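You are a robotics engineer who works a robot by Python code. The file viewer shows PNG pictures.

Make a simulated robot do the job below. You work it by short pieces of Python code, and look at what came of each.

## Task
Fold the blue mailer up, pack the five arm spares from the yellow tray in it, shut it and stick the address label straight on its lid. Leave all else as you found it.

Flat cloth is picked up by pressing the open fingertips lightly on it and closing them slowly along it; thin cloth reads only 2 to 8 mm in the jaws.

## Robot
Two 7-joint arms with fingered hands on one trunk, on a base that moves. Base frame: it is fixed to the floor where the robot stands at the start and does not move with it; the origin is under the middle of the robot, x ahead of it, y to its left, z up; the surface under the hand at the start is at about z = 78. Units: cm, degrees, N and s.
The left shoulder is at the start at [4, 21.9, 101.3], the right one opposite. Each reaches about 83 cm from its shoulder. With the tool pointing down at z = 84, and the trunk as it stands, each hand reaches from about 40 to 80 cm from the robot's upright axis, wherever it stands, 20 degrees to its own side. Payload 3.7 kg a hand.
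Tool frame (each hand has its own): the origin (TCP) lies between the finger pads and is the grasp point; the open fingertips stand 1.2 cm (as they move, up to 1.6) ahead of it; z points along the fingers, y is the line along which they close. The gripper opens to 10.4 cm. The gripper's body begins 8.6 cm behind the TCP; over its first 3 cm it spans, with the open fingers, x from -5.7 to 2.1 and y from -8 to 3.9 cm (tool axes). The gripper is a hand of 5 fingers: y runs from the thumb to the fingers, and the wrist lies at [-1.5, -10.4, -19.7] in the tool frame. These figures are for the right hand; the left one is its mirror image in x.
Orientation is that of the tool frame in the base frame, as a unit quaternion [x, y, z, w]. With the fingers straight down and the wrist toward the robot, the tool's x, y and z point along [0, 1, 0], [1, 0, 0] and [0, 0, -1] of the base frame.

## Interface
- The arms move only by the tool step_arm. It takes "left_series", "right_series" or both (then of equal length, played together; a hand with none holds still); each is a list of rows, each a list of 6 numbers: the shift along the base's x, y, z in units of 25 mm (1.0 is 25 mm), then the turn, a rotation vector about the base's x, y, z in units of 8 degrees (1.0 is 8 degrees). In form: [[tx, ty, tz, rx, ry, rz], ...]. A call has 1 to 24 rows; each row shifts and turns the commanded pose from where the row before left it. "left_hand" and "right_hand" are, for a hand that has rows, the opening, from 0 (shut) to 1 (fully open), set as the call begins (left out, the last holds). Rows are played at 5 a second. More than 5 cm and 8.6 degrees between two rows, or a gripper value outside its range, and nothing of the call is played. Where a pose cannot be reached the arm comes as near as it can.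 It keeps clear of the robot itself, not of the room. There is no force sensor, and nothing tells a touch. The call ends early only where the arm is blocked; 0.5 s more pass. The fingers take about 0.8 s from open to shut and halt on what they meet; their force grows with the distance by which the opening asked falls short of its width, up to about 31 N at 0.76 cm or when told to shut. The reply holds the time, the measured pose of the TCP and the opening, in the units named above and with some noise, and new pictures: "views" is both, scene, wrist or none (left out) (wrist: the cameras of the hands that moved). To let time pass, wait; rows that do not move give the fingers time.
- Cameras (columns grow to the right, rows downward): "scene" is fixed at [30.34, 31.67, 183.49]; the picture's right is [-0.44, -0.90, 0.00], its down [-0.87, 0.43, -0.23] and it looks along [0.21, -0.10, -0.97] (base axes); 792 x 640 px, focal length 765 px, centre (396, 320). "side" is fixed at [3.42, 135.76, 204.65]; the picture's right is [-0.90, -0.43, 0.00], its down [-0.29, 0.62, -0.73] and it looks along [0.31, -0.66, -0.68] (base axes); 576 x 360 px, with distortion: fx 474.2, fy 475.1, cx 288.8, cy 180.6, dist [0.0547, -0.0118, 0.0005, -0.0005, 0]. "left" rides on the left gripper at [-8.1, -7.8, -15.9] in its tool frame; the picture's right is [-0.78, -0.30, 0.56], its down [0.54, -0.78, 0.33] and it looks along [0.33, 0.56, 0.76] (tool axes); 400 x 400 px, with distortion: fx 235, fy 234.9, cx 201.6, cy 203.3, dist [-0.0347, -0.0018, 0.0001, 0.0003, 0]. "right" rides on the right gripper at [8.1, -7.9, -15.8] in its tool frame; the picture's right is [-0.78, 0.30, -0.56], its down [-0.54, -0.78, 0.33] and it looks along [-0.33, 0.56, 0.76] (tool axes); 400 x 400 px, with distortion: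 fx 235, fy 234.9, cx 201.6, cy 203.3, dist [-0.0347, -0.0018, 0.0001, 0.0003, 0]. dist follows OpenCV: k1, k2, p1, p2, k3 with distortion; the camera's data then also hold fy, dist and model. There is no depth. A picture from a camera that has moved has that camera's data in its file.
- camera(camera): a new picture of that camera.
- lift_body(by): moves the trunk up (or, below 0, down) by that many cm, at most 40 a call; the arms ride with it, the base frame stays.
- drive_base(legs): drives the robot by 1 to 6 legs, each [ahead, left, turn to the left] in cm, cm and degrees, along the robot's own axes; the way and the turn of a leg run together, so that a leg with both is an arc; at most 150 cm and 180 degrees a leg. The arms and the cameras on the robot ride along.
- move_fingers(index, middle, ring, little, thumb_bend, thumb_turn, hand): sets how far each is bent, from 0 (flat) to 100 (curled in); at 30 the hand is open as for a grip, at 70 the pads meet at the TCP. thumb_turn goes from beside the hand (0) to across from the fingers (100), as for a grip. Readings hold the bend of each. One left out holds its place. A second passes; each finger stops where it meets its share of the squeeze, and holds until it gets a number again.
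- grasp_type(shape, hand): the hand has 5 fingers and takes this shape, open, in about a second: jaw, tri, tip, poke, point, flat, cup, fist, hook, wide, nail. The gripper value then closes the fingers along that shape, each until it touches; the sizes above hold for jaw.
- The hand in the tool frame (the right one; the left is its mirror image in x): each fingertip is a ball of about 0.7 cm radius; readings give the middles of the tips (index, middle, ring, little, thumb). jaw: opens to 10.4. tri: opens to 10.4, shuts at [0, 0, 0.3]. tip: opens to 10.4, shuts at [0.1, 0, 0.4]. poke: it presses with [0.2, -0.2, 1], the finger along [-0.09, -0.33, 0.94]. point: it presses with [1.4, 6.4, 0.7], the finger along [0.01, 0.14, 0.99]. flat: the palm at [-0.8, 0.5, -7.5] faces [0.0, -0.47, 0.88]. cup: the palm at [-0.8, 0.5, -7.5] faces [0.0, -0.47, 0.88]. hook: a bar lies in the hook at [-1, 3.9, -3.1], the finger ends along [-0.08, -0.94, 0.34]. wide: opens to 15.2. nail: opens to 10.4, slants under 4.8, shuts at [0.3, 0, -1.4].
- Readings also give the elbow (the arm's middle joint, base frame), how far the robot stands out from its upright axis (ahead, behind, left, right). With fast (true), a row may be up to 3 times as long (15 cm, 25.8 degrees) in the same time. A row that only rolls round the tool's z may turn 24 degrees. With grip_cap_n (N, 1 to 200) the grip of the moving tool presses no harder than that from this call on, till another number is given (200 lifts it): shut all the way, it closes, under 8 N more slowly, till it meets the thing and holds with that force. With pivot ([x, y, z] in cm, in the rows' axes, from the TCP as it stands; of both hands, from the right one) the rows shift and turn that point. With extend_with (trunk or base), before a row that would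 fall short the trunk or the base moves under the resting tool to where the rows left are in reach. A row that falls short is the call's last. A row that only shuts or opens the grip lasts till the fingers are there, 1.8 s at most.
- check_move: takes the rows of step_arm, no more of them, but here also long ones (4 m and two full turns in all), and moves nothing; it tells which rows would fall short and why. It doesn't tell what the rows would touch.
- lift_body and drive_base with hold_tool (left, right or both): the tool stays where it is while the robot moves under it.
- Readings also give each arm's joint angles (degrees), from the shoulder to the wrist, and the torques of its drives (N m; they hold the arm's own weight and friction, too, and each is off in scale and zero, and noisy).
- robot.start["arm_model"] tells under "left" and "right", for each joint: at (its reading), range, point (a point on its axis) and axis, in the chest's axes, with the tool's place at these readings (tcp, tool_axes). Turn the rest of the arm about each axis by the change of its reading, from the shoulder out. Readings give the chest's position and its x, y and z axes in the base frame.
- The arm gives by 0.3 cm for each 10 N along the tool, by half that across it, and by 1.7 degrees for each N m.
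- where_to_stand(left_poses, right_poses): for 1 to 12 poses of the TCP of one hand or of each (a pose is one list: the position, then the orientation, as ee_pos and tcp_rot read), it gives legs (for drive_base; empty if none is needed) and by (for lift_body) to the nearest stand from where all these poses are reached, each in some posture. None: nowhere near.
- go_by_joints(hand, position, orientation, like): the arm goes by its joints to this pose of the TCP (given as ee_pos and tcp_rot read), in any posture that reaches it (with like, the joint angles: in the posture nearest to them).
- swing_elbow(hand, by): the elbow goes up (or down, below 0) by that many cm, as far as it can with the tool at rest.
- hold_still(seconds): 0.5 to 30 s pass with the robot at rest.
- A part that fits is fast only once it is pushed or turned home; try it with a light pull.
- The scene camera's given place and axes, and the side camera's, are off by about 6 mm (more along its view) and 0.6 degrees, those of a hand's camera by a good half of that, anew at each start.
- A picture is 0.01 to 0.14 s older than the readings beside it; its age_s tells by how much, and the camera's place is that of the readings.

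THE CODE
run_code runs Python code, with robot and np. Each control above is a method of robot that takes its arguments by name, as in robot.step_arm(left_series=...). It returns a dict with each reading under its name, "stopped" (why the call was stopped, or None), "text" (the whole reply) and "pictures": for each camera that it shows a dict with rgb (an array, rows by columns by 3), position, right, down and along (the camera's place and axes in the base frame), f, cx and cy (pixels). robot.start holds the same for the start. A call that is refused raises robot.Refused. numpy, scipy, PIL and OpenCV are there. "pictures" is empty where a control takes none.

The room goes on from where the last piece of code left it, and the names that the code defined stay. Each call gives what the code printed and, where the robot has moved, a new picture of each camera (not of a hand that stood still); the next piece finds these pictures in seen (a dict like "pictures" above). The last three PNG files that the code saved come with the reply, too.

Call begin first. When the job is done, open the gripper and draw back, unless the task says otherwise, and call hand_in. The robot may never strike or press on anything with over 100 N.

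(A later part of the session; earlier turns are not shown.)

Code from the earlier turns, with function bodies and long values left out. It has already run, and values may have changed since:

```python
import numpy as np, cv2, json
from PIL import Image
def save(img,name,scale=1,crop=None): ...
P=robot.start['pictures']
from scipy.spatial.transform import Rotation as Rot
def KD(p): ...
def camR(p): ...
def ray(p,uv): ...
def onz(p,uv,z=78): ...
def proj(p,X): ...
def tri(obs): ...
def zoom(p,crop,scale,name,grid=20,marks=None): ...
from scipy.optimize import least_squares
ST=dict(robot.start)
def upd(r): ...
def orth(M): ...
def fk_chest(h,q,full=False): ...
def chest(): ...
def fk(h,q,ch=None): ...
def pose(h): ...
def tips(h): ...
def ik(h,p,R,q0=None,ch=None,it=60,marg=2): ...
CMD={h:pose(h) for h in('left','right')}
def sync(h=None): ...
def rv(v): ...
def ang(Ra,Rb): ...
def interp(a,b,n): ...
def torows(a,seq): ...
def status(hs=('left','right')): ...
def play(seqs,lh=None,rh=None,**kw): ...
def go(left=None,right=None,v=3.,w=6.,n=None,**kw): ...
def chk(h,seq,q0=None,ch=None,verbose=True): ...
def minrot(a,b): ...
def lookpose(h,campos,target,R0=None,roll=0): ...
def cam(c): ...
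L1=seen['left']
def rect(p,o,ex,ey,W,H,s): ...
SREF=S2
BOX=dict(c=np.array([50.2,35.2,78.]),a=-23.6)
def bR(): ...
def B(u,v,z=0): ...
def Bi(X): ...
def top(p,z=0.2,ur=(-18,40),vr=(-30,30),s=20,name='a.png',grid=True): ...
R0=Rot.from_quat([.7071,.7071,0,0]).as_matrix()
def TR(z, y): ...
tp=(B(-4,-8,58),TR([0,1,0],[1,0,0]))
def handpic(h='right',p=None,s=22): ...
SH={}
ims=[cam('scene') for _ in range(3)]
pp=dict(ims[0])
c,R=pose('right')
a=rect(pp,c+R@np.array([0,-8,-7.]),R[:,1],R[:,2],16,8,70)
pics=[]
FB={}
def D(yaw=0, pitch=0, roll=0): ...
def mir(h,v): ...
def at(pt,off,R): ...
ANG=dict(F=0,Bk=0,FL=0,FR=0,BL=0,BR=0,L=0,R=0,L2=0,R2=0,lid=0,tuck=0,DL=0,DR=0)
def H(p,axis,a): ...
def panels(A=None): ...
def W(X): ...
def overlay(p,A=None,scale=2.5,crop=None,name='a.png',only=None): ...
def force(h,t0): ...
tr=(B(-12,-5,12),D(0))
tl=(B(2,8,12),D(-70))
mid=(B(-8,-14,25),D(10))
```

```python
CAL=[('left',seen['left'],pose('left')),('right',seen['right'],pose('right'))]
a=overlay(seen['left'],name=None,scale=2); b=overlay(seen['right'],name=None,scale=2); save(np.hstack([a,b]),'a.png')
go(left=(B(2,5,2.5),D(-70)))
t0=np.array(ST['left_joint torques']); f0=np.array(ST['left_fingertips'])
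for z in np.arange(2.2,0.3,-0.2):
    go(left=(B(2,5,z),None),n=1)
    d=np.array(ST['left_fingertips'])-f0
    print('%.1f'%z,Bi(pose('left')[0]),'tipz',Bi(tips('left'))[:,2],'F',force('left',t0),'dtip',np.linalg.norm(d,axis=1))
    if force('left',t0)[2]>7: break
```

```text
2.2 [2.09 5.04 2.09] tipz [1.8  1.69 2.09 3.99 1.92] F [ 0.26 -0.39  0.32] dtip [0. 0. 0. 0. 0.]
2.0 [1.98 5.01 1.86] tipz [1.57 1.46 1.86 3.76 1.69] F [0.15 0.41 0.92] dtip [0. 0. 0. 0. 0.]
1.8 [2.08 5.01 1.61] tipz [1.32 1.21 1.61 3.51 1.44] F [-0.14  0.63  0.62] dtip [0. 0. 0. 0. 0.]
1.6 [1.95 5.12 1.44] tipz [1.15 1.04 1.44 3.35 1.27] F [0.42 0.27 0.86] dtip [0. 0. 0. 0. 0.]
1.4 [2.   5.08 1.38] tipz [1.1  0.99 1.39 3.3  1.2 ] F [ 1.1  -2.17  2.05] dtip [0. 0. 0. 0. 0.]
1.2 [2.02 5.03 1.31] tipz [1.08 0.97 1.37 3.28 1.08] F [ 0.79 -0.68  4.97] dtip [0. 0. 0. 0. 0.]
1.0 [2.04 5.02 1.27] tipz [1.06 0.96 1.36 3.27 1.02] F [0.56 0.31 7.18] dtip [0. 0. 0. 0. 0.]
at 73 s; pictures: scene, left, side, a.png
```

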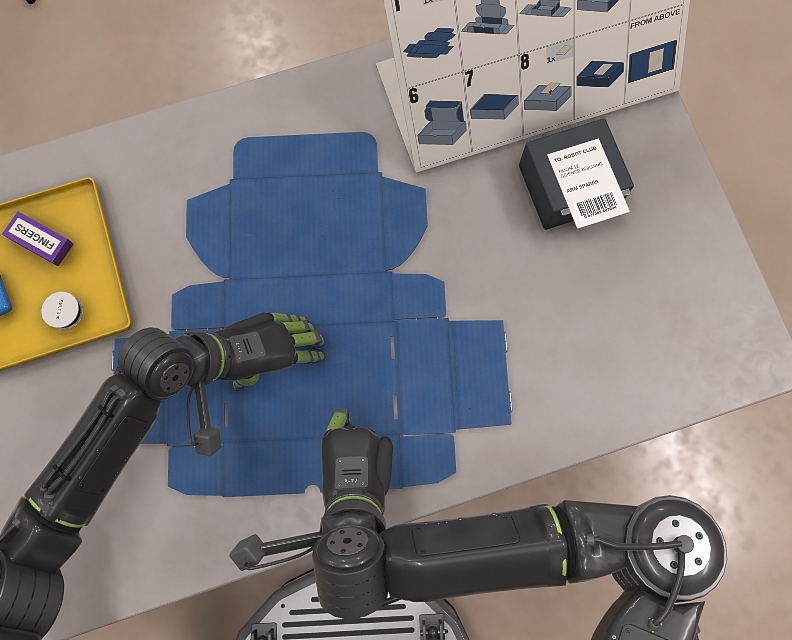

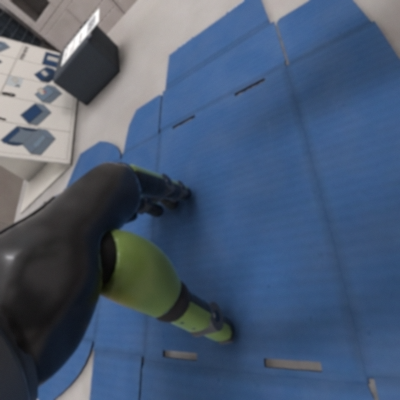

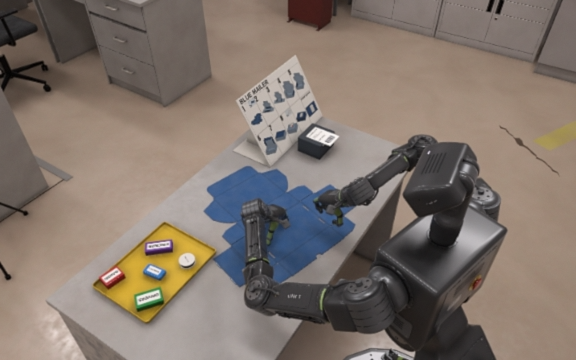

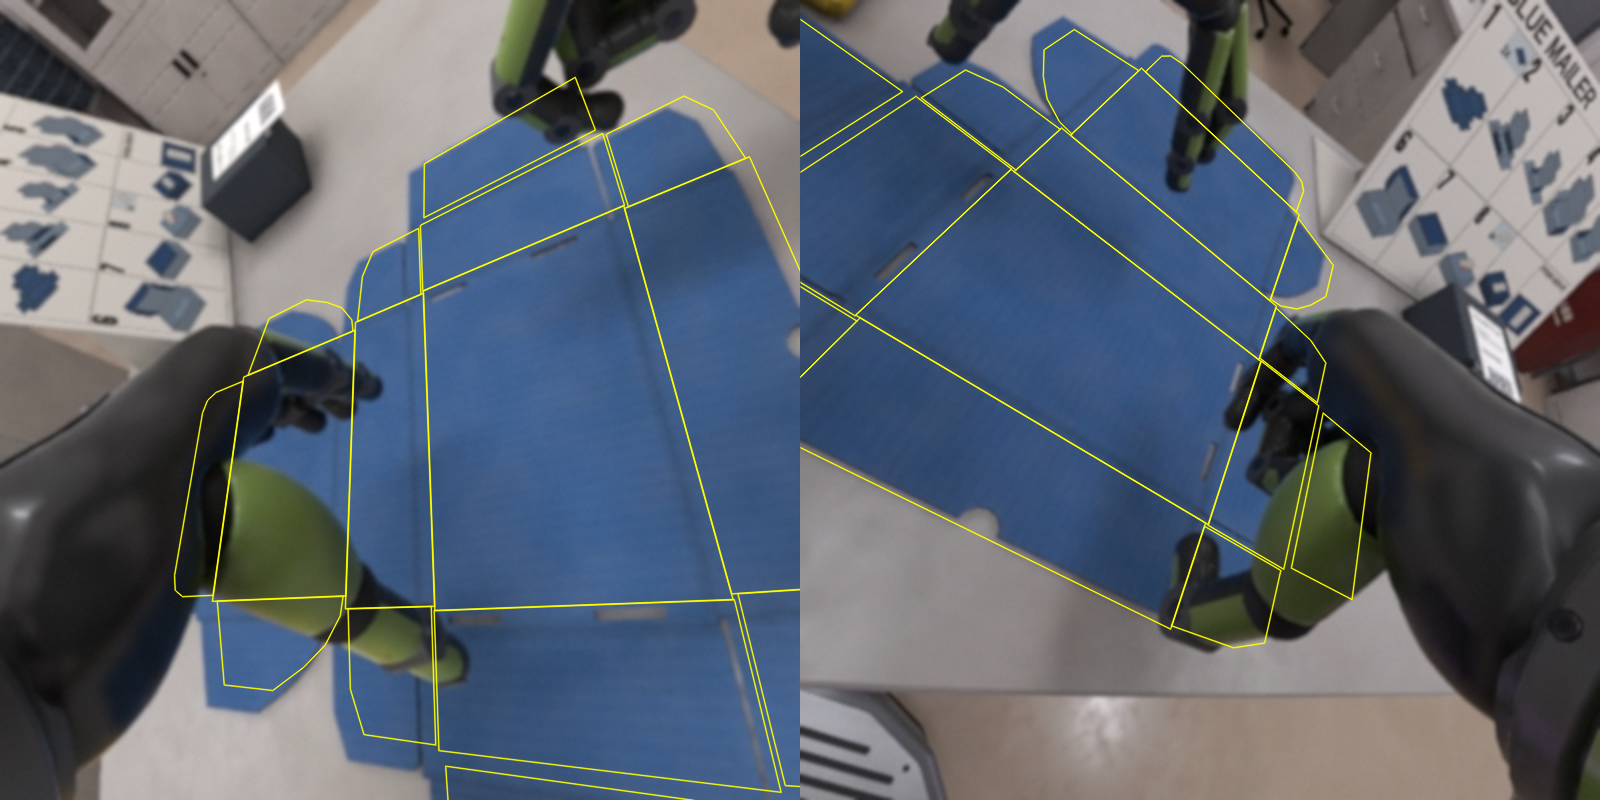

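```python
CAL.append(('left',seen['left'],pose('left')))
views=[('left',P['left']),('left',L1)]+[(c[0],c[1]) for c in CAL]
# two more right-hand views for calibration
for t in ((B(-6,-20,14),D(40)),(B(8,-22,16),D(30)),(B(-12,-6,7),D(0))):
    go(right=t); views.append(('right',cam('right')))
def blue(a):
    a=a.astype(np.float32); return cv2.GaussianBlur((a[...,2]-a[...,0])/(a.sum(2)+20),(0,0),2)
feat=[(4.1,11.65),(-4.2,11.65),(4.2,-11.65),(-4.2,-11.65),(-14.6,0),(7.2,27.35),(-7.3,27.35),(7.4,-27.35),(-7.2,-27.35),(-13.6,19),(-13.6,-19),(13.6,19),(13.6,-19),(8,19.6),(8,-19.6),(-8,19.6),(-8,-19.6),(27.7,17.55),(27.7,-17.4),(36.6,10),(36.6,-10),(30.4,11.2),(30.4,-11),(15.3,12),(15.3,-12)]
s=20; ur=(-22,44); vr=(-34,34)
ref=blue(top(SREF,0.2,ur,vr,s,None,False))
OBS=[]
for i,(h,p) in enumerate(views+[('side',P['side'])]):
    im=blue(top(p,0.2,ur,vr,s,None,False)); cnt=0
    for j,(u,v) in enumerate(feat):
        x=int(round((vr[1]-v)*s)); y=int(round((ur[1]-u)*s)); r=44; m=50
        res=cv2.matchTemplate(im[y-r-m:y+r+m+1,x-r-m:x+r+m+1],ref[y-r:y+r+1,x-r:x+r+1],cv2.TM_CCOEFF_NORMED)
        _,mx,_,loc=cv2.minMaxLoc(res)
        if mx>(0.85 if j<4 else 0.96) and 0<loc[0]<2*m and 0<loc[1]<2*m:
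            X=B(u-(loc[1]-m)/s,v-(loc[0]-m)/s,0.2); OBS.append((i,j,proj(p,X))); cnt+=1
    print(i,h,cnt)
views.append(('side',P['side'])); views.append(('scene',SREF))
for j,(u,v) in enumerate(feat): OBS.append((len(views)-1,j,proj(SREF,B(u,v,0.2))))
names=['left','right','side','scene']
def corr(p,d):
    q=dict(p); R=camR(p); q['position']=p['position']+R.T@d[:3]; R2=rv(d[3:])@R
    q['right'],q['down'],q['along']=R2; return q
X0=np.array([B(u,v,0.2) for u,v in feat])
def resid(x):
    d={n:x[6*k:6*k+6] for k,n in enumerate(names)}; X=X0.copy(); X[:,:2]+=x[24:].reshape(-1,2)
    vs=[corr(p,d[h]) for h,p in views]; r=[]
    for i in range(len(views)):
        o=[q for q in OBS if q[0]==i]
        if o: r+=list(((proj(vs[i],X[[q[1] for q in o]]).reshape(-1,2)-np.array([q[2] for q in o]))/(0.3 if views[i][0]=='scene' else 0.7)).ravel())
    for n in names: r+=list(d[n]/(np.array([.25,.25,.25,.25,.25,.25]) if n in('left','right') else np.array([.5,.5,.8,.45,.45,.45])))
    return np.array(r)
sol=least_squares(resid,np.zeros(24+2*len(feat)),loss='soft_l1')
DC={n:sol.x[6*k:6*k+6] for k,n in enumerate(names)}; print(DC); print('rms',np.sqrt(np.mean(sol.fun**2)),np.percentile(np.abs(sol.fun),[50,90,99]))
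dx=sol.x[24:].reshape(-1,2); Xn=X0[:,:2]+dx; F=np.array(feat)
M,_=cv2.estimateAffinePartial2D(F.astype(np.float32),Xn.astype(np.float32)); print(M, np.hypot(M[0,0],M[1,0]), np.degrees(np.arctan2(M[1,0],M[0,0])))
```

```text
0 left 13
1 left 7
2 left 11
3 right 15
4 left 13
5 right 14
6 right 15
7 right 7
8 side 18
{'left': array([ 0.29, -0.4 ,  0.28,  0.1 , -0.91, -0.21]), 'right': array([-0.34,  0.27, -0.06,  0.03, -0.59, -0.21]), 'side': array([-0.06,  0.02, -0.2 ,  0.  , -0.04, -0.  ]), 'scene': array([-0.61,  0.07,  0.27, -0.11,  0.1 , -0.03])}
rms 7.879597657962376 [ 0.38  4.11 33.41]
[[ 0.91  0.4  50.68]
 [-0.4   0.91 35.84]] 0.9984370989620872 -23.623097287976822
at 81 s; pictures: scene, right, left, side
```

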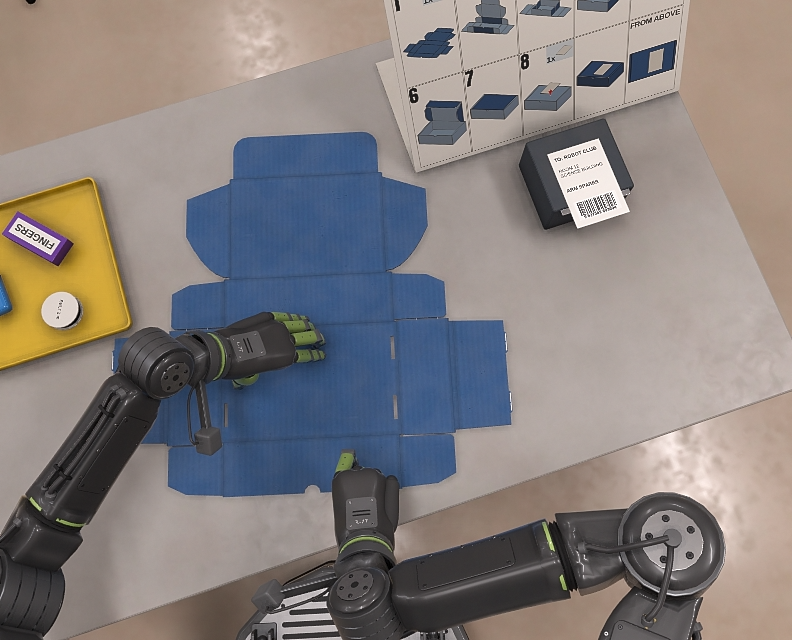

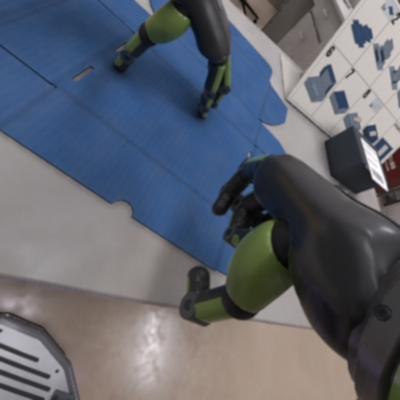

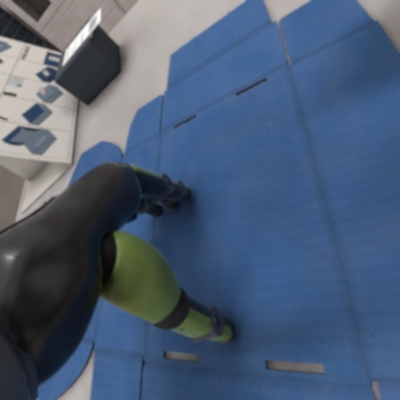

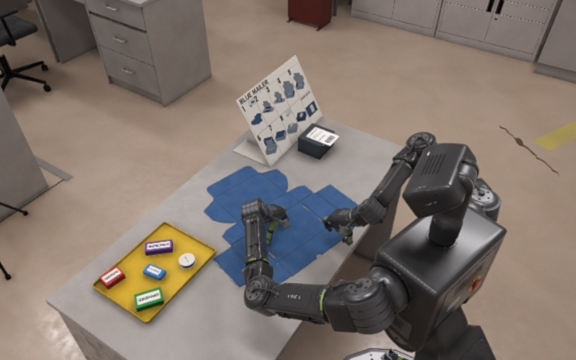

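```python
for it in range(3):
    x=sol.x; d={n:x[6*k:6*k+6] for k,n in enumerate(names)}; X=X0.copy(); X[:,:2]+=x[24:].reshape(-1,2)
    OBS=[o for o in OBS if np.linalg.norm(proj(corr(views[o[0]][1],d[views[o[0]][0]]),X[o[1]])-o[2])<(3,2,1.5)[it] or views[o[0]][0]=='scene']
    sol=least_squares(resid,sol.x,loss='soft_l1')
DC={n:sol.x[6*k:6*k+6] for k,n in enumerate(names)}; print(DC,len(OBS)); print('rms',np.sqrt(np.mean(sol.fun**2)))
Xn=X0[:,:2]+sol.x[24:].reshape(-1,2)
M,_=cv2.estimateAffinePartial2D(F.astype(np.float32),Xn.astype(np.float32)); print(M, np.hypot(M[0,0],M[1,0]))
BOX['c']=np.array([M[0,2],M[1,2],78.]); BOX['a']=float(np.degrees(np.arctan2(M[1,0],M[0,0]))); print(BOX)
def cam(c,n=1):
    ps=[robot.camera(camera=c)['pictures'][c] for _ in range(n)]
    p=corr(ps[-1],DC[c])
    if n>1:
        p['rgb']=np.mean([i['rgb'] for i in ps],0).round().astype(np.uint8)
    return p
def SN(c): return corr(seen[c],DC[c])
SREF=corr(SREF,DC['scene'])
pl=cam('left'); pr=cam('right'); ps=cam('scene')
a=overlay(pl,name=None,scale=2); b=overlay(pr,name=None,scale=2); 
for im,p in((a,pl),(b,pr)):
    for h in('left','right'):
        for t in tips(h):
            uv=(proj(p,t)+.5)*2
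            if np.abs(uv).max()<2000: cv2.circle(im,tuple(int(k) for k in uv),int(0.7*235*2/np.linalg.norm(t-p['position'])),(255,0,0),1)
save(np.hstack([a,b]),'a.png'); status(); print(ST['left_fingertips'],ST['left_bend'],force('left',t0))
```

```text
{'left': array([ 0.5 , -0.06,  0.27, -0.36, -0.59, -0.15]), 'right': array([-0.19,  0.25, -0.03, -0.02, -0.41, -0.16]), 'side': array([-0.1 ,  0.01, -0.51,  0.  , -0.03,  0.05]), 'scene': array([ 0.03, -0.32,  0.17,  0.08,  0.46,  0.03])} 122
rms 0.46723267648504313
[[ 0.92  0.4  50.71]
 [-0.4   0.92 35.89]] 1.0000737373236268
{'c': array([50.71, 35.89, 78.  ]), 'a': -23.52580790003081}
left p [54.2  38.87 79.28] err [ 0.17 -0.11  0.28] 1.2deg w 9.76 q [ 55  19 -54  69  74 -65 -38]
right p [32.97 36.75 84.16] err [-3.83  2.24 -0.84] 2.9deg w 4.66 q [  82   31 -104  132 -144   90  -76]
[[-0.5, 5.84, 0.3], [1.13, 5.94, 0.41], [2.79, 6.0, 0.01], [4.32, 5.66, -1.9], [0.01, -5.93, 0.14]] [30.0, 30.0, 30.0, 30.0, 34.0, 97.0] [ 3.34 -4.21  5.47]
at 83 s; pictures: a.png
```

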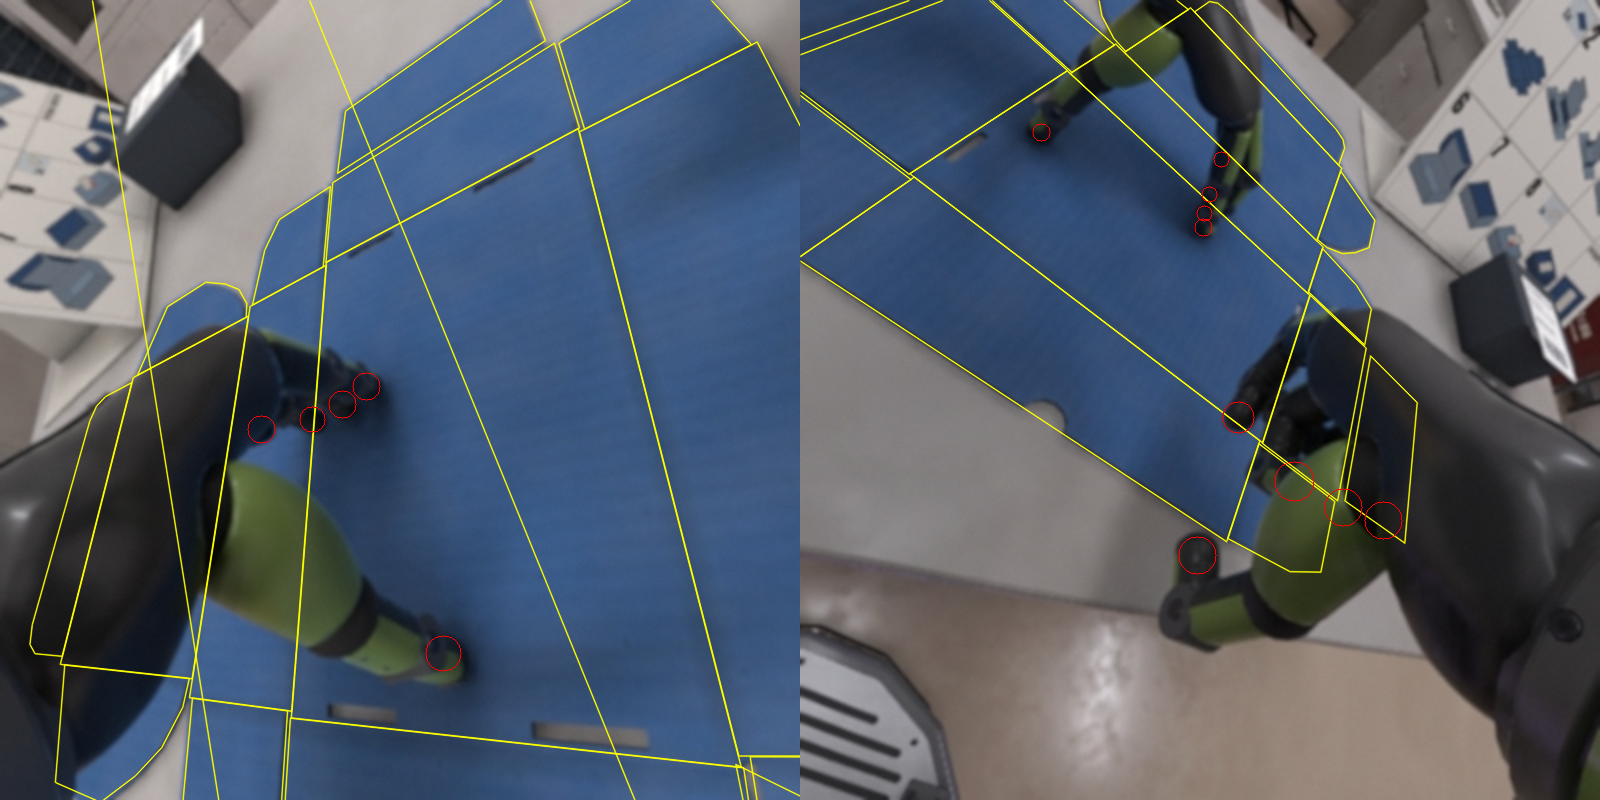

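```python
print(ST['text']); print([k for k in ST.keys()])
r=robot.check_move(right_series=[[0,0,0,0,0,0]]); print(r['text'])
print(tips('right'))
```

```text
t: 80.2
left_ee_pos: [54.2, 38.87, 79.28]
left_tcp_rot: [1.0, -0.03, 0.001, 0.01]
left_grip_width: 9.76
left_shape: jaw
left_bend: [30.0, 30.0, 30.0, 30.0, 34.0, 97.0]
left_fingertips: [[-0.5, 5.84, 0.3], [1.13, 5.94, 0.41], [2.79, 6.0, 0.01], [4.32, 5.66, -1.9], [0.01, -5.93, 0.14]]
left_joint angles: [55.3, 19.2, -53.9, 68.6, 73.5, -65.1, -38.0]
left_joint torques: [10.4, 1.75, 2.09, 2.51, -0.23, -0.96, -0.21]
left_elbow: [39.97, 74.15, 96.7]
right_ee_pos: [32.97, 36.75, 84.16]
right_tcp_rot: [0.823, 0.569, 0.0, 0.002]
right_grip_width: 4.66
right_shape: nail
right_bend: [61.0, 93.0, 95.0, 96.0, 39.0, 100.0]
right_fingertips: [[0.11, 3.02, -1.43], [-0.91, -0.39, -4.68], [-2.47, -0.72, -5.5], [-3.6, -0.79, -6.23], [0.05, -3.14, -1.56]]
right_joint angles: [82.2, 30.9, -103.9, 131.6, -143.6, 89.6, -76.5]
right_joint torques: [12.92, -1.6, 6.09, 0.51, -0.49, 0.14, 0.03]
right_elbow: [15.54, 10.78, 108.97]
right joints allow a turn about the tool's z of: [280.0, -70.0]
trunk travel left (down, up): [-37.4, 9.8]
robot x, y, heading: [0.62, 57.12, -23.0]
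stands out: [63.5, 36.2, 38.8, 43.2]
chest position: [0.58, 57.11, 113.17]
chest axes: [[0.9209, -0.3898, -0.0019], [0.3898, 0.9209, 0.0003], [0.0017, -0.001, 1.0]]
['stopped', 'text', 't', 'left_ee_pos', 'left_tcp_rot', 'left_grip_width', 'left_shape', 'left_bend', 'left_fingertips', 'left_joint angles', 'left_joint torques', 'left_elbow', 'right_ee_pos', 'right_tcp_rot', 'right_grip_width', 'right_shape', 'right_bend', 'right_fingertips', 'right_joint angles', 'right_joint torques', 'right_elbow', 'trunk travel left (down, up)', 'robot x, y, heading', 'stands out', 'chest position', 'chest axes', 'pictures', 'arm_model', "left joints allow a turn about the tool's z of", "right joints allow a turn about the tool's z of", 'right hand out of reach, approached as far as the arm can']
every row is in reach
right fingertips at the last pose, as now bent (base frame): [[35.8, 35.8, 85.8], [32.3, 36.1, 89.1], [31.4, 34.7, 89.9], [31.0, 33.7, 90.6], [30.1, 38.0, 85.9]]
[[35.83 35.79 85.6 ]
 [32.27 36.05 88.84]
 [31.41 34.71 89.66]
 [30.95 33.68 90.4 ]
 [30.05 37.91 85.71]]
at 86 s; pictures: scene, side
```

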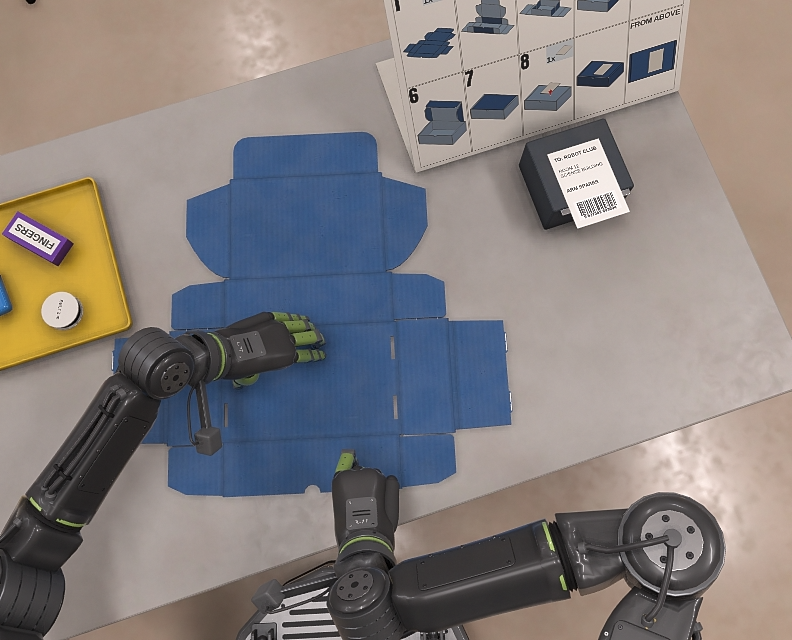

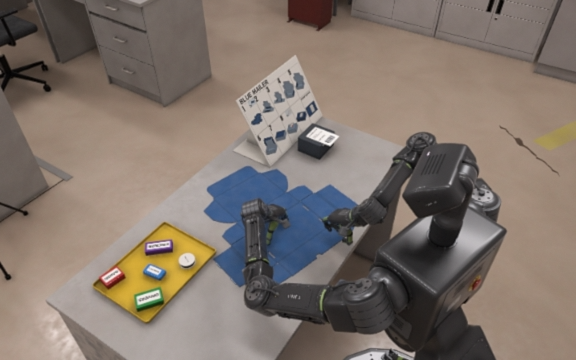

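```python
k='right hand out of reach, approached as far as the arm can'; print(ST.pop(k))
KNOWN=set(ST.keys())
class Short(Exception): pass
def play(seqs,lh=None,rh=None,soft=False,**kw):
    n=len(next(iter(seqs.values()))); r=None
    for i in range(0,n,24):
        a=dict(kw)
        for h,s in seqs.items():
            a[h+'_series']=torows(CMD[h],s[i:i+24])
        if lh is not None and 'left' in seqs: a['left_hand']=lh
        if rh is not None and 'right' in seqs: a['right_hand']=rh
        r=upd(robot.step_arm(**a))
        for h,s in seqs.items(): CMD[h]=s[i:i+24][-1]
        extra={k:r[k] for k in r if k not in KNOWN}
        if extra: print('EXTRA',extra)
        bad=r['stopped'] or any('reach' in k or 'short' in k or 'block' in k for k in extra) or any(np.linalg.norm(pose(h)[0]-CMD[h][0])>1.6 for h in seqs)
        if bad:
            print('STOPPED',r['stopped']); status(list(seqs))
            for h in seqs: sync(h)
            if not soft: raise Short()
            return r
    return r
sync('right')
go(right=(B(-14,-5,5),D(0))); status()
```

```text
row 4 (row 4: joint 7 at its end (1 is at the shoulder); short by 1.6 cm and 1.0 degrees)
left p [54.19 38.85 79.29] err [ 0.16 -0.13  0.29] 1.2deg w 9.72 q [ 55  19 -54  69  74 -65 -38]
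right p [35.84 37.07 83.27] err [-0.04  0.18  0.27] 0.4deg w 4.66 q [  81   27 -103  125 -143   89  -77]
at 89 s; pictures: scene, right, side
```

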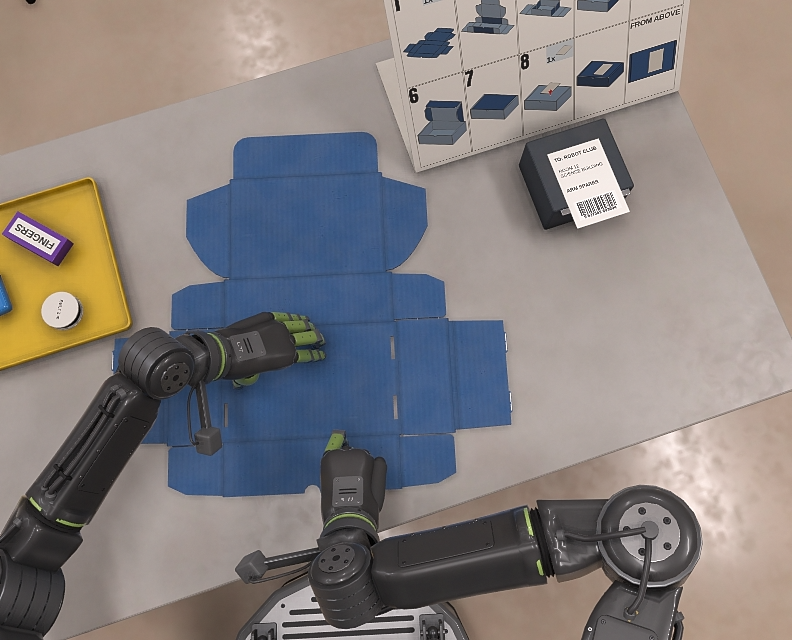

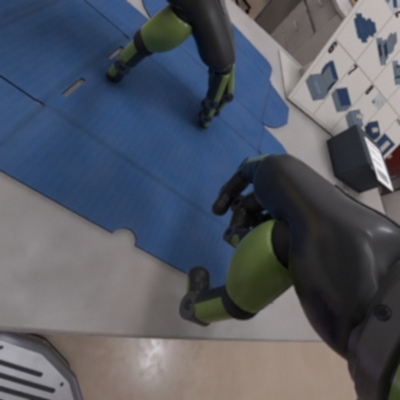

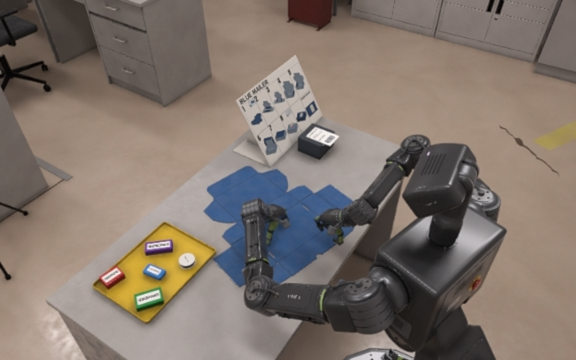

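```python
def quat(R): return [float(x) for x in Rot.from_matrix(R).as_quat()]
tp=(B(-8,-28,30),D(0,20))
go(right=(B(-14,-8,12),None)); go(right=tp); status(['right'])
q=np.array(ST['right_joint angles']); q2=q.copy(); q2[4]+=180; q2[5]*=-1; q2[6]+=180
print(q2,fk('right',q2)[0],tp[0])
try:
    r=upd(robot.go_by_joints(hand='right',position=[float(x) for x in tp[0]],orientation=quat(tp[1]),like=[float(x) for x in q2])); print(r['text'])
except robot.Refused as e: print(e)
status()
```

```text
right p [ 32.15  13.43 108.24] err [-0.05  0.02  0.24] 0.2deg w 4.66 q [ 105   76  -84  132 -122   72 -119]
[104.7  76.4 -83.5 132.3  58.1 -72.4  60.8] [ 31.96  13.33 108.32] [ 32.2   13.41 108.  ]
t: 100.5
left_ee_pos: [54.16, 38.84, 79.31]
left_tcp_rot: [0.999, -0.03, 0.003, 0.01]
left_grip_width: 9.66
left_shape: jaw
left_bend: [30.0, 30.0, 30.0, 30.0, 35.0, 97.0]
left_fingertips: [[-0.5, 5.84, 0.3], [1.05, 6.02, 0.4], [2.79, 6.0, 0.01], [4.32, 5.66, -1.9], [0.01, -5.93, 0.14]]
left_joint angles: [54.9, 19.1, -54.3, 67.6, 73.8, -64.1, -39.0]
left_joint torques: [9.22, 1.43, 2.01, 2.71, -0.23, -0.49, -0.2]
left_elbow: [39.8, 73.83, 97.46]
right_ee_pos: [32.25, 13.33, 108.08]
right_tcp_rot: [0.824, 0.54, 0.097, 0.145]
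right_grip_width: 4.66
right_shape: nail
right_bend: [61.0, 93.0, 95.0, 96.0, 39.0, 100.0]
right_fingertips: [[0.11, 3.02, -1.43], [-0.91, -0.39, -4.68], [-2.47, -0.72, -5.5], [-3.6, -0.79, -6.23], [0.05, -3.14, -1.56]]
right_joint angles: [97.1, 76.7, -76.6, 132.7, 56.7, -72.6, 60.4]
right_joint torques: [8.86, -2.72, 6.71, -2.37, -0.63, 0.55, 0.07]
right_elbow: [-7.82, 3.99, 115.7]
trunk travel left (down, up): [-37.4, 9.8]
robot x, y, heading: [0.62, 57.12, -23.0]
stands out: [63.5, 35.8, 38.6, 59.2]
chest position: [0.52, 57.09, 114.06]
chest axes: [[0.9209, -0.3897, -0.0009], [0.3897, 0.9209, 0.0009], [0.0004, -0.0012, 1.0]]
left p [54.16 38.84 79.31] err [ 0.13 -0.14  0.31] 1.2deg w 9.66 q [ 55  19 -54  68  74 -64 -39]
right p [ 32.25  13.33 108.08] err [ 0.05 -0.08  0.08] 0.2deg w 4.66 q [ 97  77 -77 133  57 -73  60]
at 101 s; pictures: scene, right, side
```

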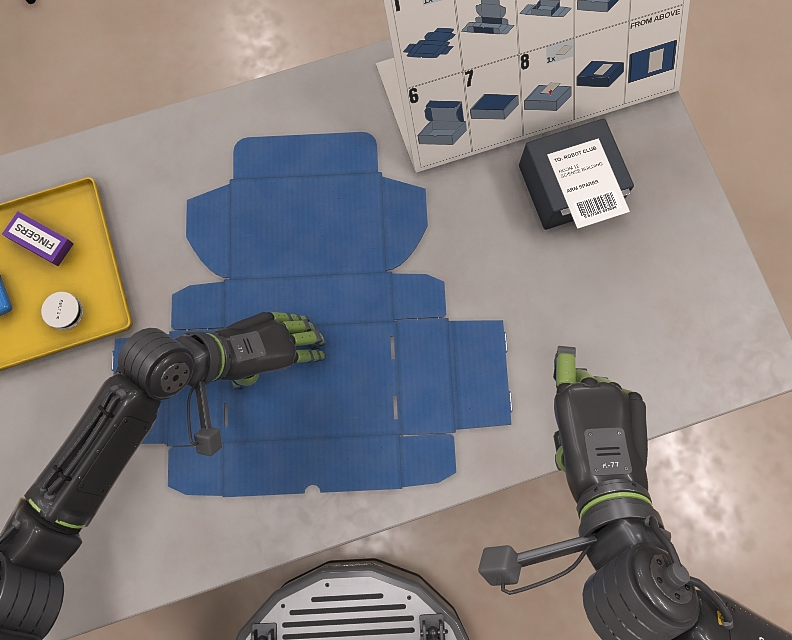

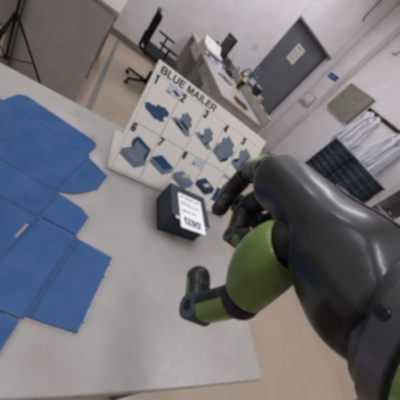

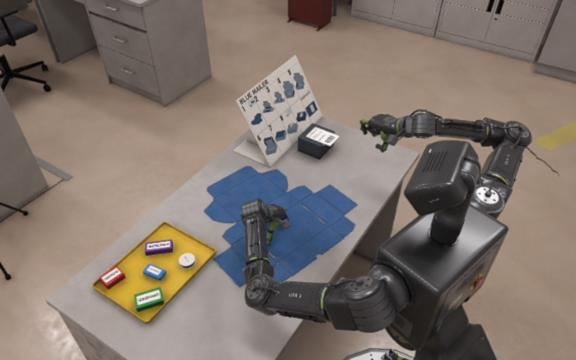

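```python
upd(robot.move_fingers(index=95,hand='right')); print(ST['right_bend'],ST['right_fingertips'])
TH=np.array(ST['right_fingertips'][4])
Rr=D(0)
go(right=at(B(-16.8,-4,8),TH,Rr)); go(right=at(B(-16.8,-4,1.8),TH,Rr),v=1.5); status(['right'])
def probe(h,dirv,step=0.15,maxd=2,fmax=3,verbose=True,tip=None):
    go(**{h:(None,None)},n=1)
    t0=np.array(ST[h+'_joint torques']); d=bR()@np.array(dirv,float); d/=np.linalg.norm(d); e0=pose(h)[0]-CMD[h][0]
    for i in range(int(round(maxd/step))):
        go(**{h:(CMD[h][0]+d*step,None)},n=1)
        f=force(h,t0); lag=-(pose(h)[0]-CMD[h][0]-e0)@d
        if verbose: print('%.2f'%((i+1)*step),Bi(pose(h)[0]) if tip is None else Bi(tips(h)[tip]),'F',f@bR(),'lag %.2f'%lag,ST[h+'_bend'])
        if -f@d>fmax: return True
    return False
probe('right',[0,0,-1],0.15,1.6,3,tip=4)
save(cam('right',2)['rgb'],'a.png',4,(100,180,320,380))
```

```text
[85.0, 93.0, 95.0, 96.0, 39.0, 100.0] [[0.59, -0.28, -3.15], [-0.91, -0.39, -4.68], [-2.47, -0.72, -5.5], [-3.6, -0.79, -6.23], [0.05, -3.14, -1.56]]
right p [36.6  37.63 78.13] err [ 0.03  0.   -0.11] 0.3deg w 2.45 q [  68   27 -100  118   26  -88   99]
0.15 [-16.77  -4.08   1.64] F [ 0.07 -0.7   0.64] lag 0.09 [95.0, 93.0, 95.0, 96.0, 39.0, 100.0]
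0.30 [-16.81  -3.91   1.64] F [ 0.46 -1.44  1.05] lag 0.24 [95.0, 93.0, 95.0, 96.0, 39.0, 100.0]
0.45 [-16.76  -4.     1.42] F [-0.26 -1.49  1.04] lag 0.17 [95.0, 93.0, 95.0, 96.0, 39.0, 100.0]
0.60 [-16.93  -3.89   1.14] F [-0.38 -1.87  1.58] lag 0.04 [95.0, 93.0, 95.0, 96.0, 39.0, 100.0]
0.75 [-16.84  -4.04   0.93] F [-0.84 -1.99  2.39] lag -0.02 [95.0, 93.0, 95.0, 96.0, 39.0, 100.0]
0.90 [-16.81  -4.03   0.97] F [ 0.44 -0.86  1.41] lag 0.17 [95.0, 93.0, 95.0, 96.0, 39.0, 100.0]
1.05 [-16.84  -4.     0.95] F [-1.73 -2.68  5.72] lag 0.30 [95.0, 93.0, 95.0, 96.0, 39.0, 100.0]
at 114 s; pictures: scene, right, side, a.png
```

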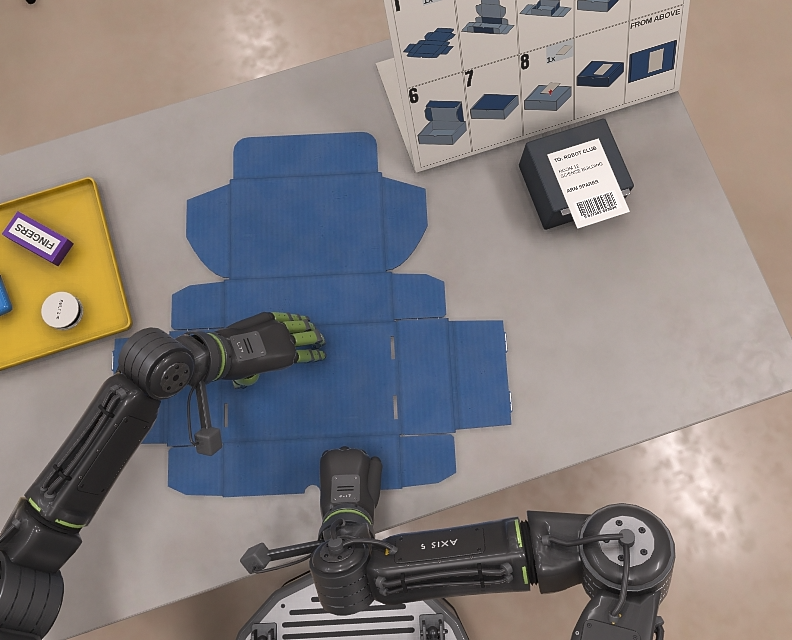

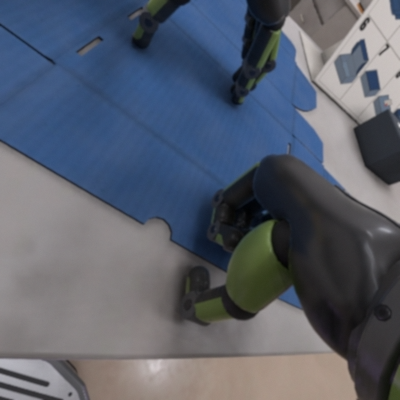

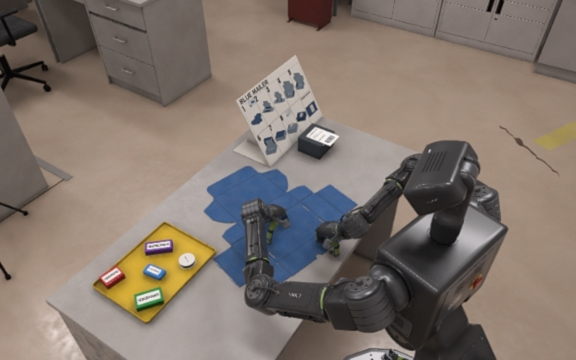

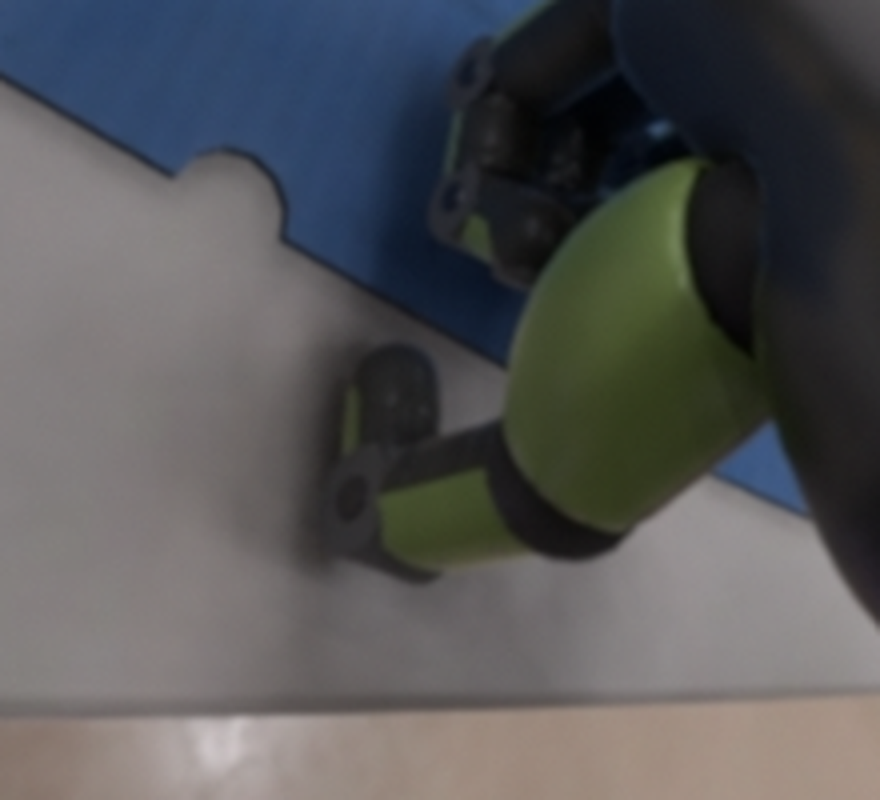

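```python
go(right=(CMD['right'][0]+[0,0,0.05],None),n=1)
probe('right',[1,0,0],0.2,1.8,4.5,tip=4)
save(cam('right',2)['rgb'],'a.png',4,(100,180,320,380))
```

```text
0.20 [-16.65  -4.02   0.91] F [-0.96  0.61 -1.62] lag 0.03 [95.0, 93.0, 95.0, 96.0, 39.0, 100.0]
0.40 [-16.67  -4.02   0.86] F [-1.85 -0.91  0.52] lag 0.24 [95.0, 93.0, 95.0, 96.0, 39.0, 100.0]
0.60 [-16.3   -4.01   1.03] F [-2.22 -0.9   0.56] lag 0.07 [95.0, 93.0, 95.0, 96.0, 39.0, 100.0]
0.80 [-16.19  -4.02   0.99] F [-2.81 -0.55  1.78] lag 0.16 [95.0, 93.0, 95.0, 96.0, 39.0, 100.0]
1.00 [-15.81  -4.01   0.83] F [-2.08  0.59  0.63] lag -0.01 [95.0, 93.0, 95.0, 96.0, 39.0, 100.0]
1.20 [-15.83  -4.05   0.9 ] F [-3.09  0.26  0.58] lag 0.20 [95.0, 93.0, 95.0, 96.0, 39.0, 100.0]
1.40 [-15.75  -4.02   0.82] F [-4.55 -0.06  0.59] lag 0.28 [95.0, 93.0, 95.0, 96.0, 39.0, 100.0]
at 123 s; pictures: scene, right, left, side, a.png
```

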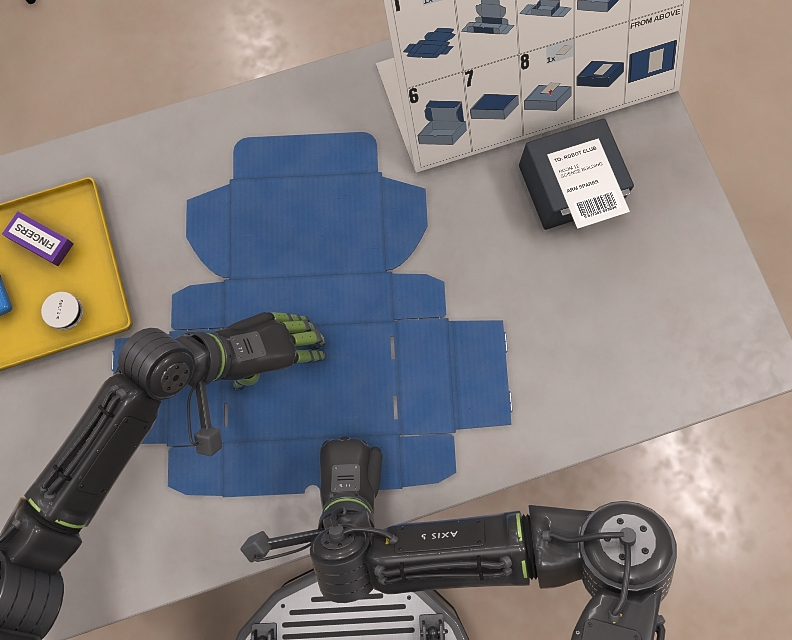

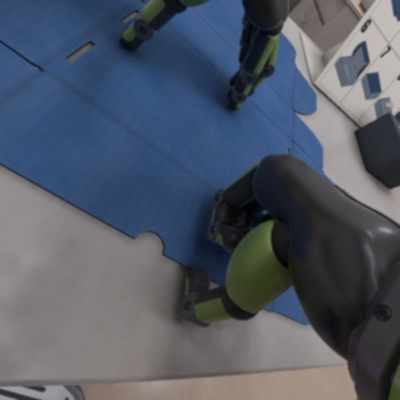

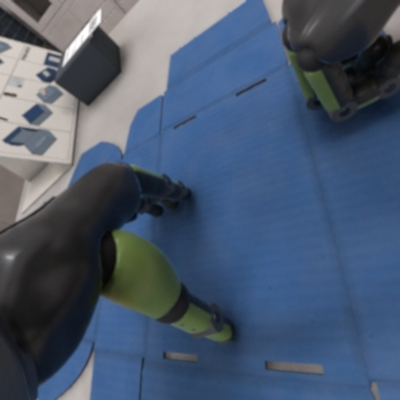

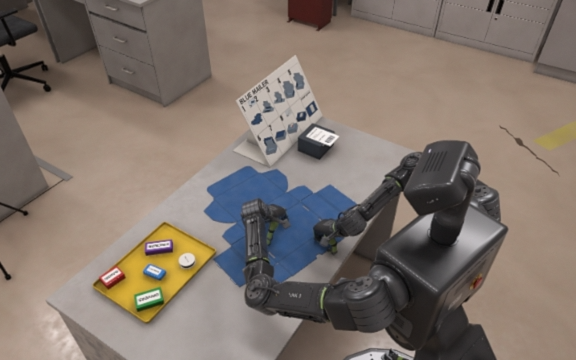

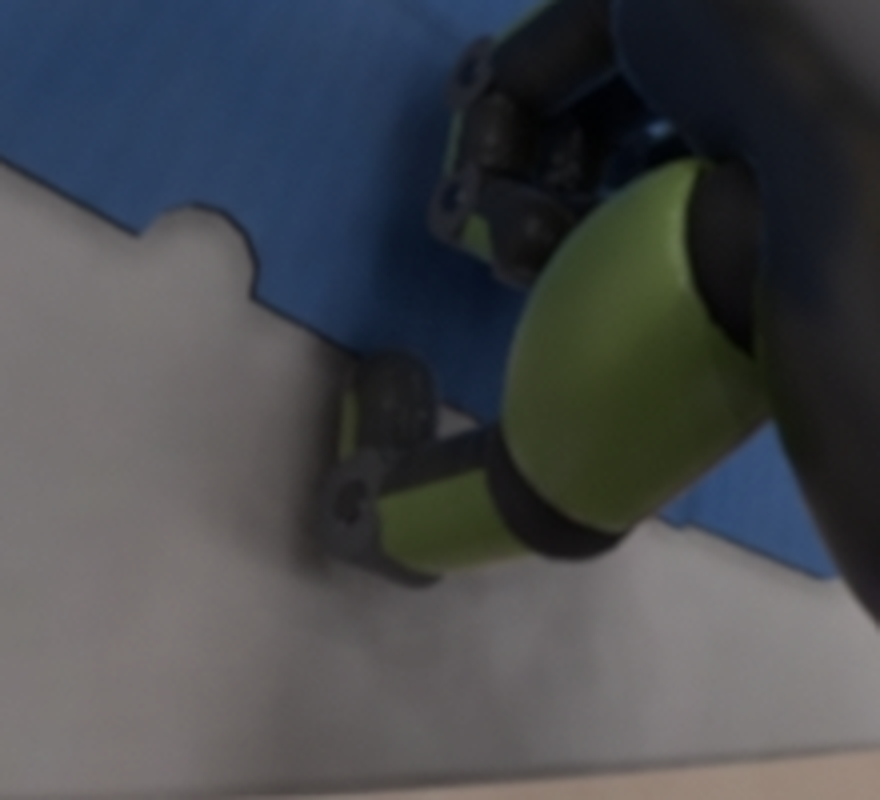

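```python
def arc(h,pt,axis,a,n,rot=1.0,off=None,shrink=0,start=None):
    # swing about a line (box frame); rot: share of the turn that the hand follows; off: tool point that follows the arc
    p,R=start or CMD[h]; off=np.zeros(3) if off is None else np.array(off); c=B(*pt); ax=bR()@np.array(axis,float); x=p+R@off
    r=x-c; ra=ax*(r@ax); rp=r-ra; L=np.linalg.norm(rp); out=[]
    for i in range(1,n+1):
        f=i/n; Rn=rv(ax*a*f*rot)@R; xn=c+ra+rv(ax*a*f)@rp*(L-shrink*f)/L
        out.append((xn-Rn@off,Rn))
    return out
go(right=(CMD['right'][0]+bR()@[0.12,0,0],None),n=1)
play({'right':arc('right',(-7.95,0,0.2),(0,1,0),15,6,off=TH)}); status()
print(Bi(tips('right')[4]))
save(cam('right',2)['rgb'],'a.png',4,(100,180,320,380))
```

```text
left p [54.19 38.81 79.41] err [ 0.16 -0.17  0.41] 1.4deg w 9.98 q [ 55  19 -54  68  74 -64 -39]
right p [37.8  37.04 78.31] err [-0.07 -0.02 -0.05] 0.2deg w 2.49 q [ 71  26 -94 107  48 -82  86]
[-14.93  -4.     2.52]
at 125 s; pictures: scene, right, side, a.png
```

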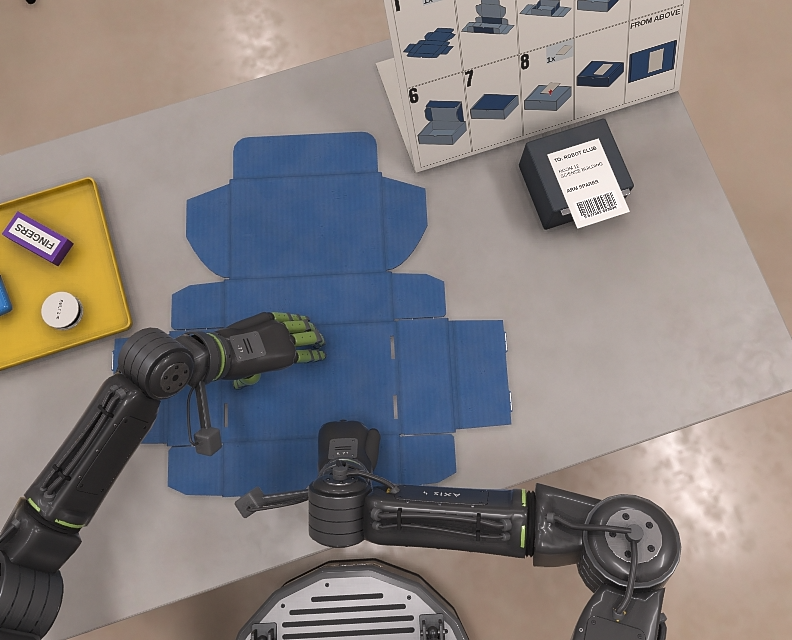

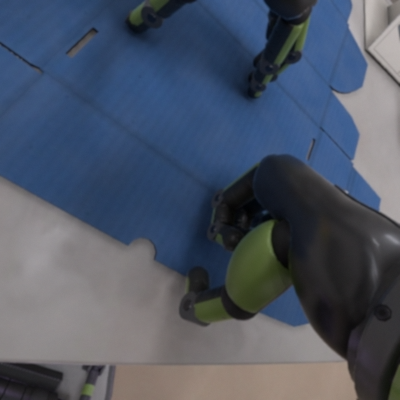

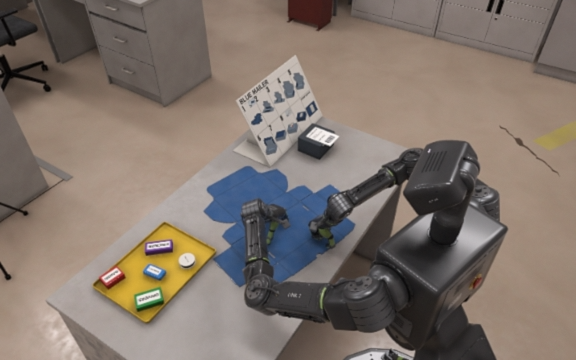

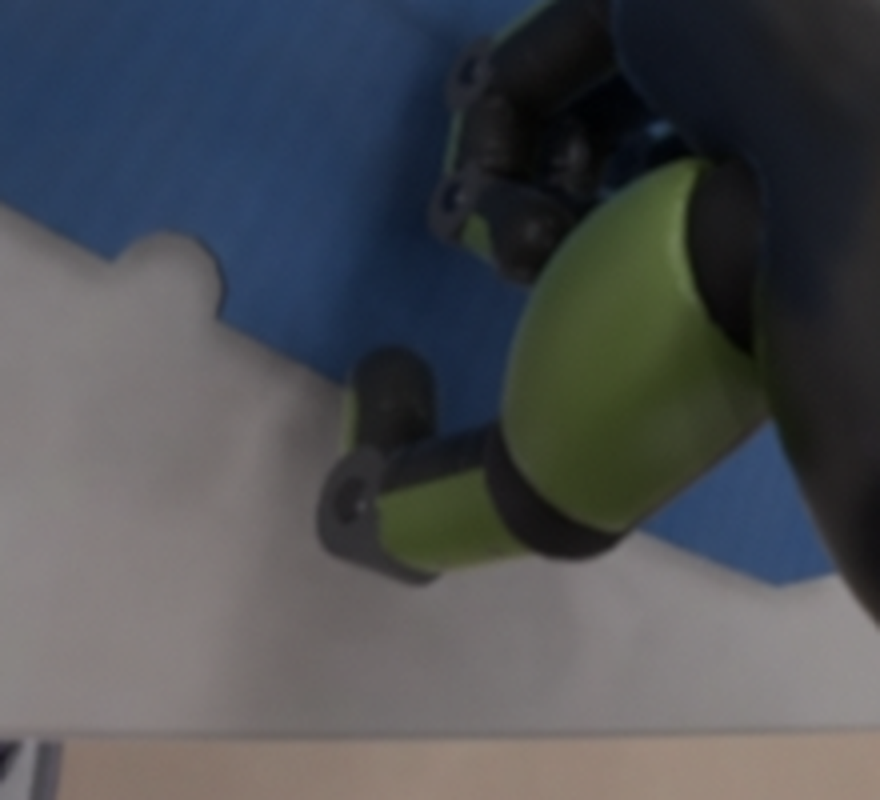

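```python
rows=[]
for pit in (-12,0,10):
    Rr=D(0,pit)
    go(right=at(B(-16.8,-4,2.5),TH,Rr)); go(right=at(B(-16.6,-4,1.3),TH,Rr))
    probe('right',[0,0,-1],0.15,1.0,3,tip=4,verbose=False); z1=Bi(tips('right')[4])
    probe('right',[1,0,0],0.2,1.8,5,tip=4,verbose=False); print(pit,z1,Bi(tips('right')[4]),Bi(CMD['right'][0]+CMD['right'][1]@TH))
    row=[cam('right')['rgb'][190:340,90:240]]
    for dz in (0.4,0.4,0.5):
        go(right=(CMD['right'][0]+[0,0,dz],None),n=2); row.append(cam('right')['rgb'][190:340,90:240]); print('   ',Bi(tips('right')[4]))
    rows.append(np.hstack(row))
    go(right=(CMD['right'][0]+bR()@[-1,0,1],None),n=2)
save(np.vstack(rows),'a.png',2.4)
```

```text
-12 [-16.49  -3.96   0.96] [-15.37  -4.     1.04] [-14.8  -4.    1. ]
    [-15.28  -4.     1.32]
    [-15.36  -4.13   1.5 ]
    [-14.97  -4.03   2.24]
0 [-16.71  -4.07   0.93] [-15.47  -3.88   0.87] [-15.   -4.    0.7]
    [-15.55  -4.01   0.9 ]
    [-15.56  -3.92   1.19]
    [-15.05  -4.03   1.82]
10 [-16.74  -4.03   0.92] [-15.37  -4.12   0.92] [-15.  -4.   1.]
    [-15.34  -4.05   1.16]
    [-15.07  -4.04   1.84]
    [-15.05  -3.93   2.36]
at 170 s; pictures: scene, right, left, side, a.png
```

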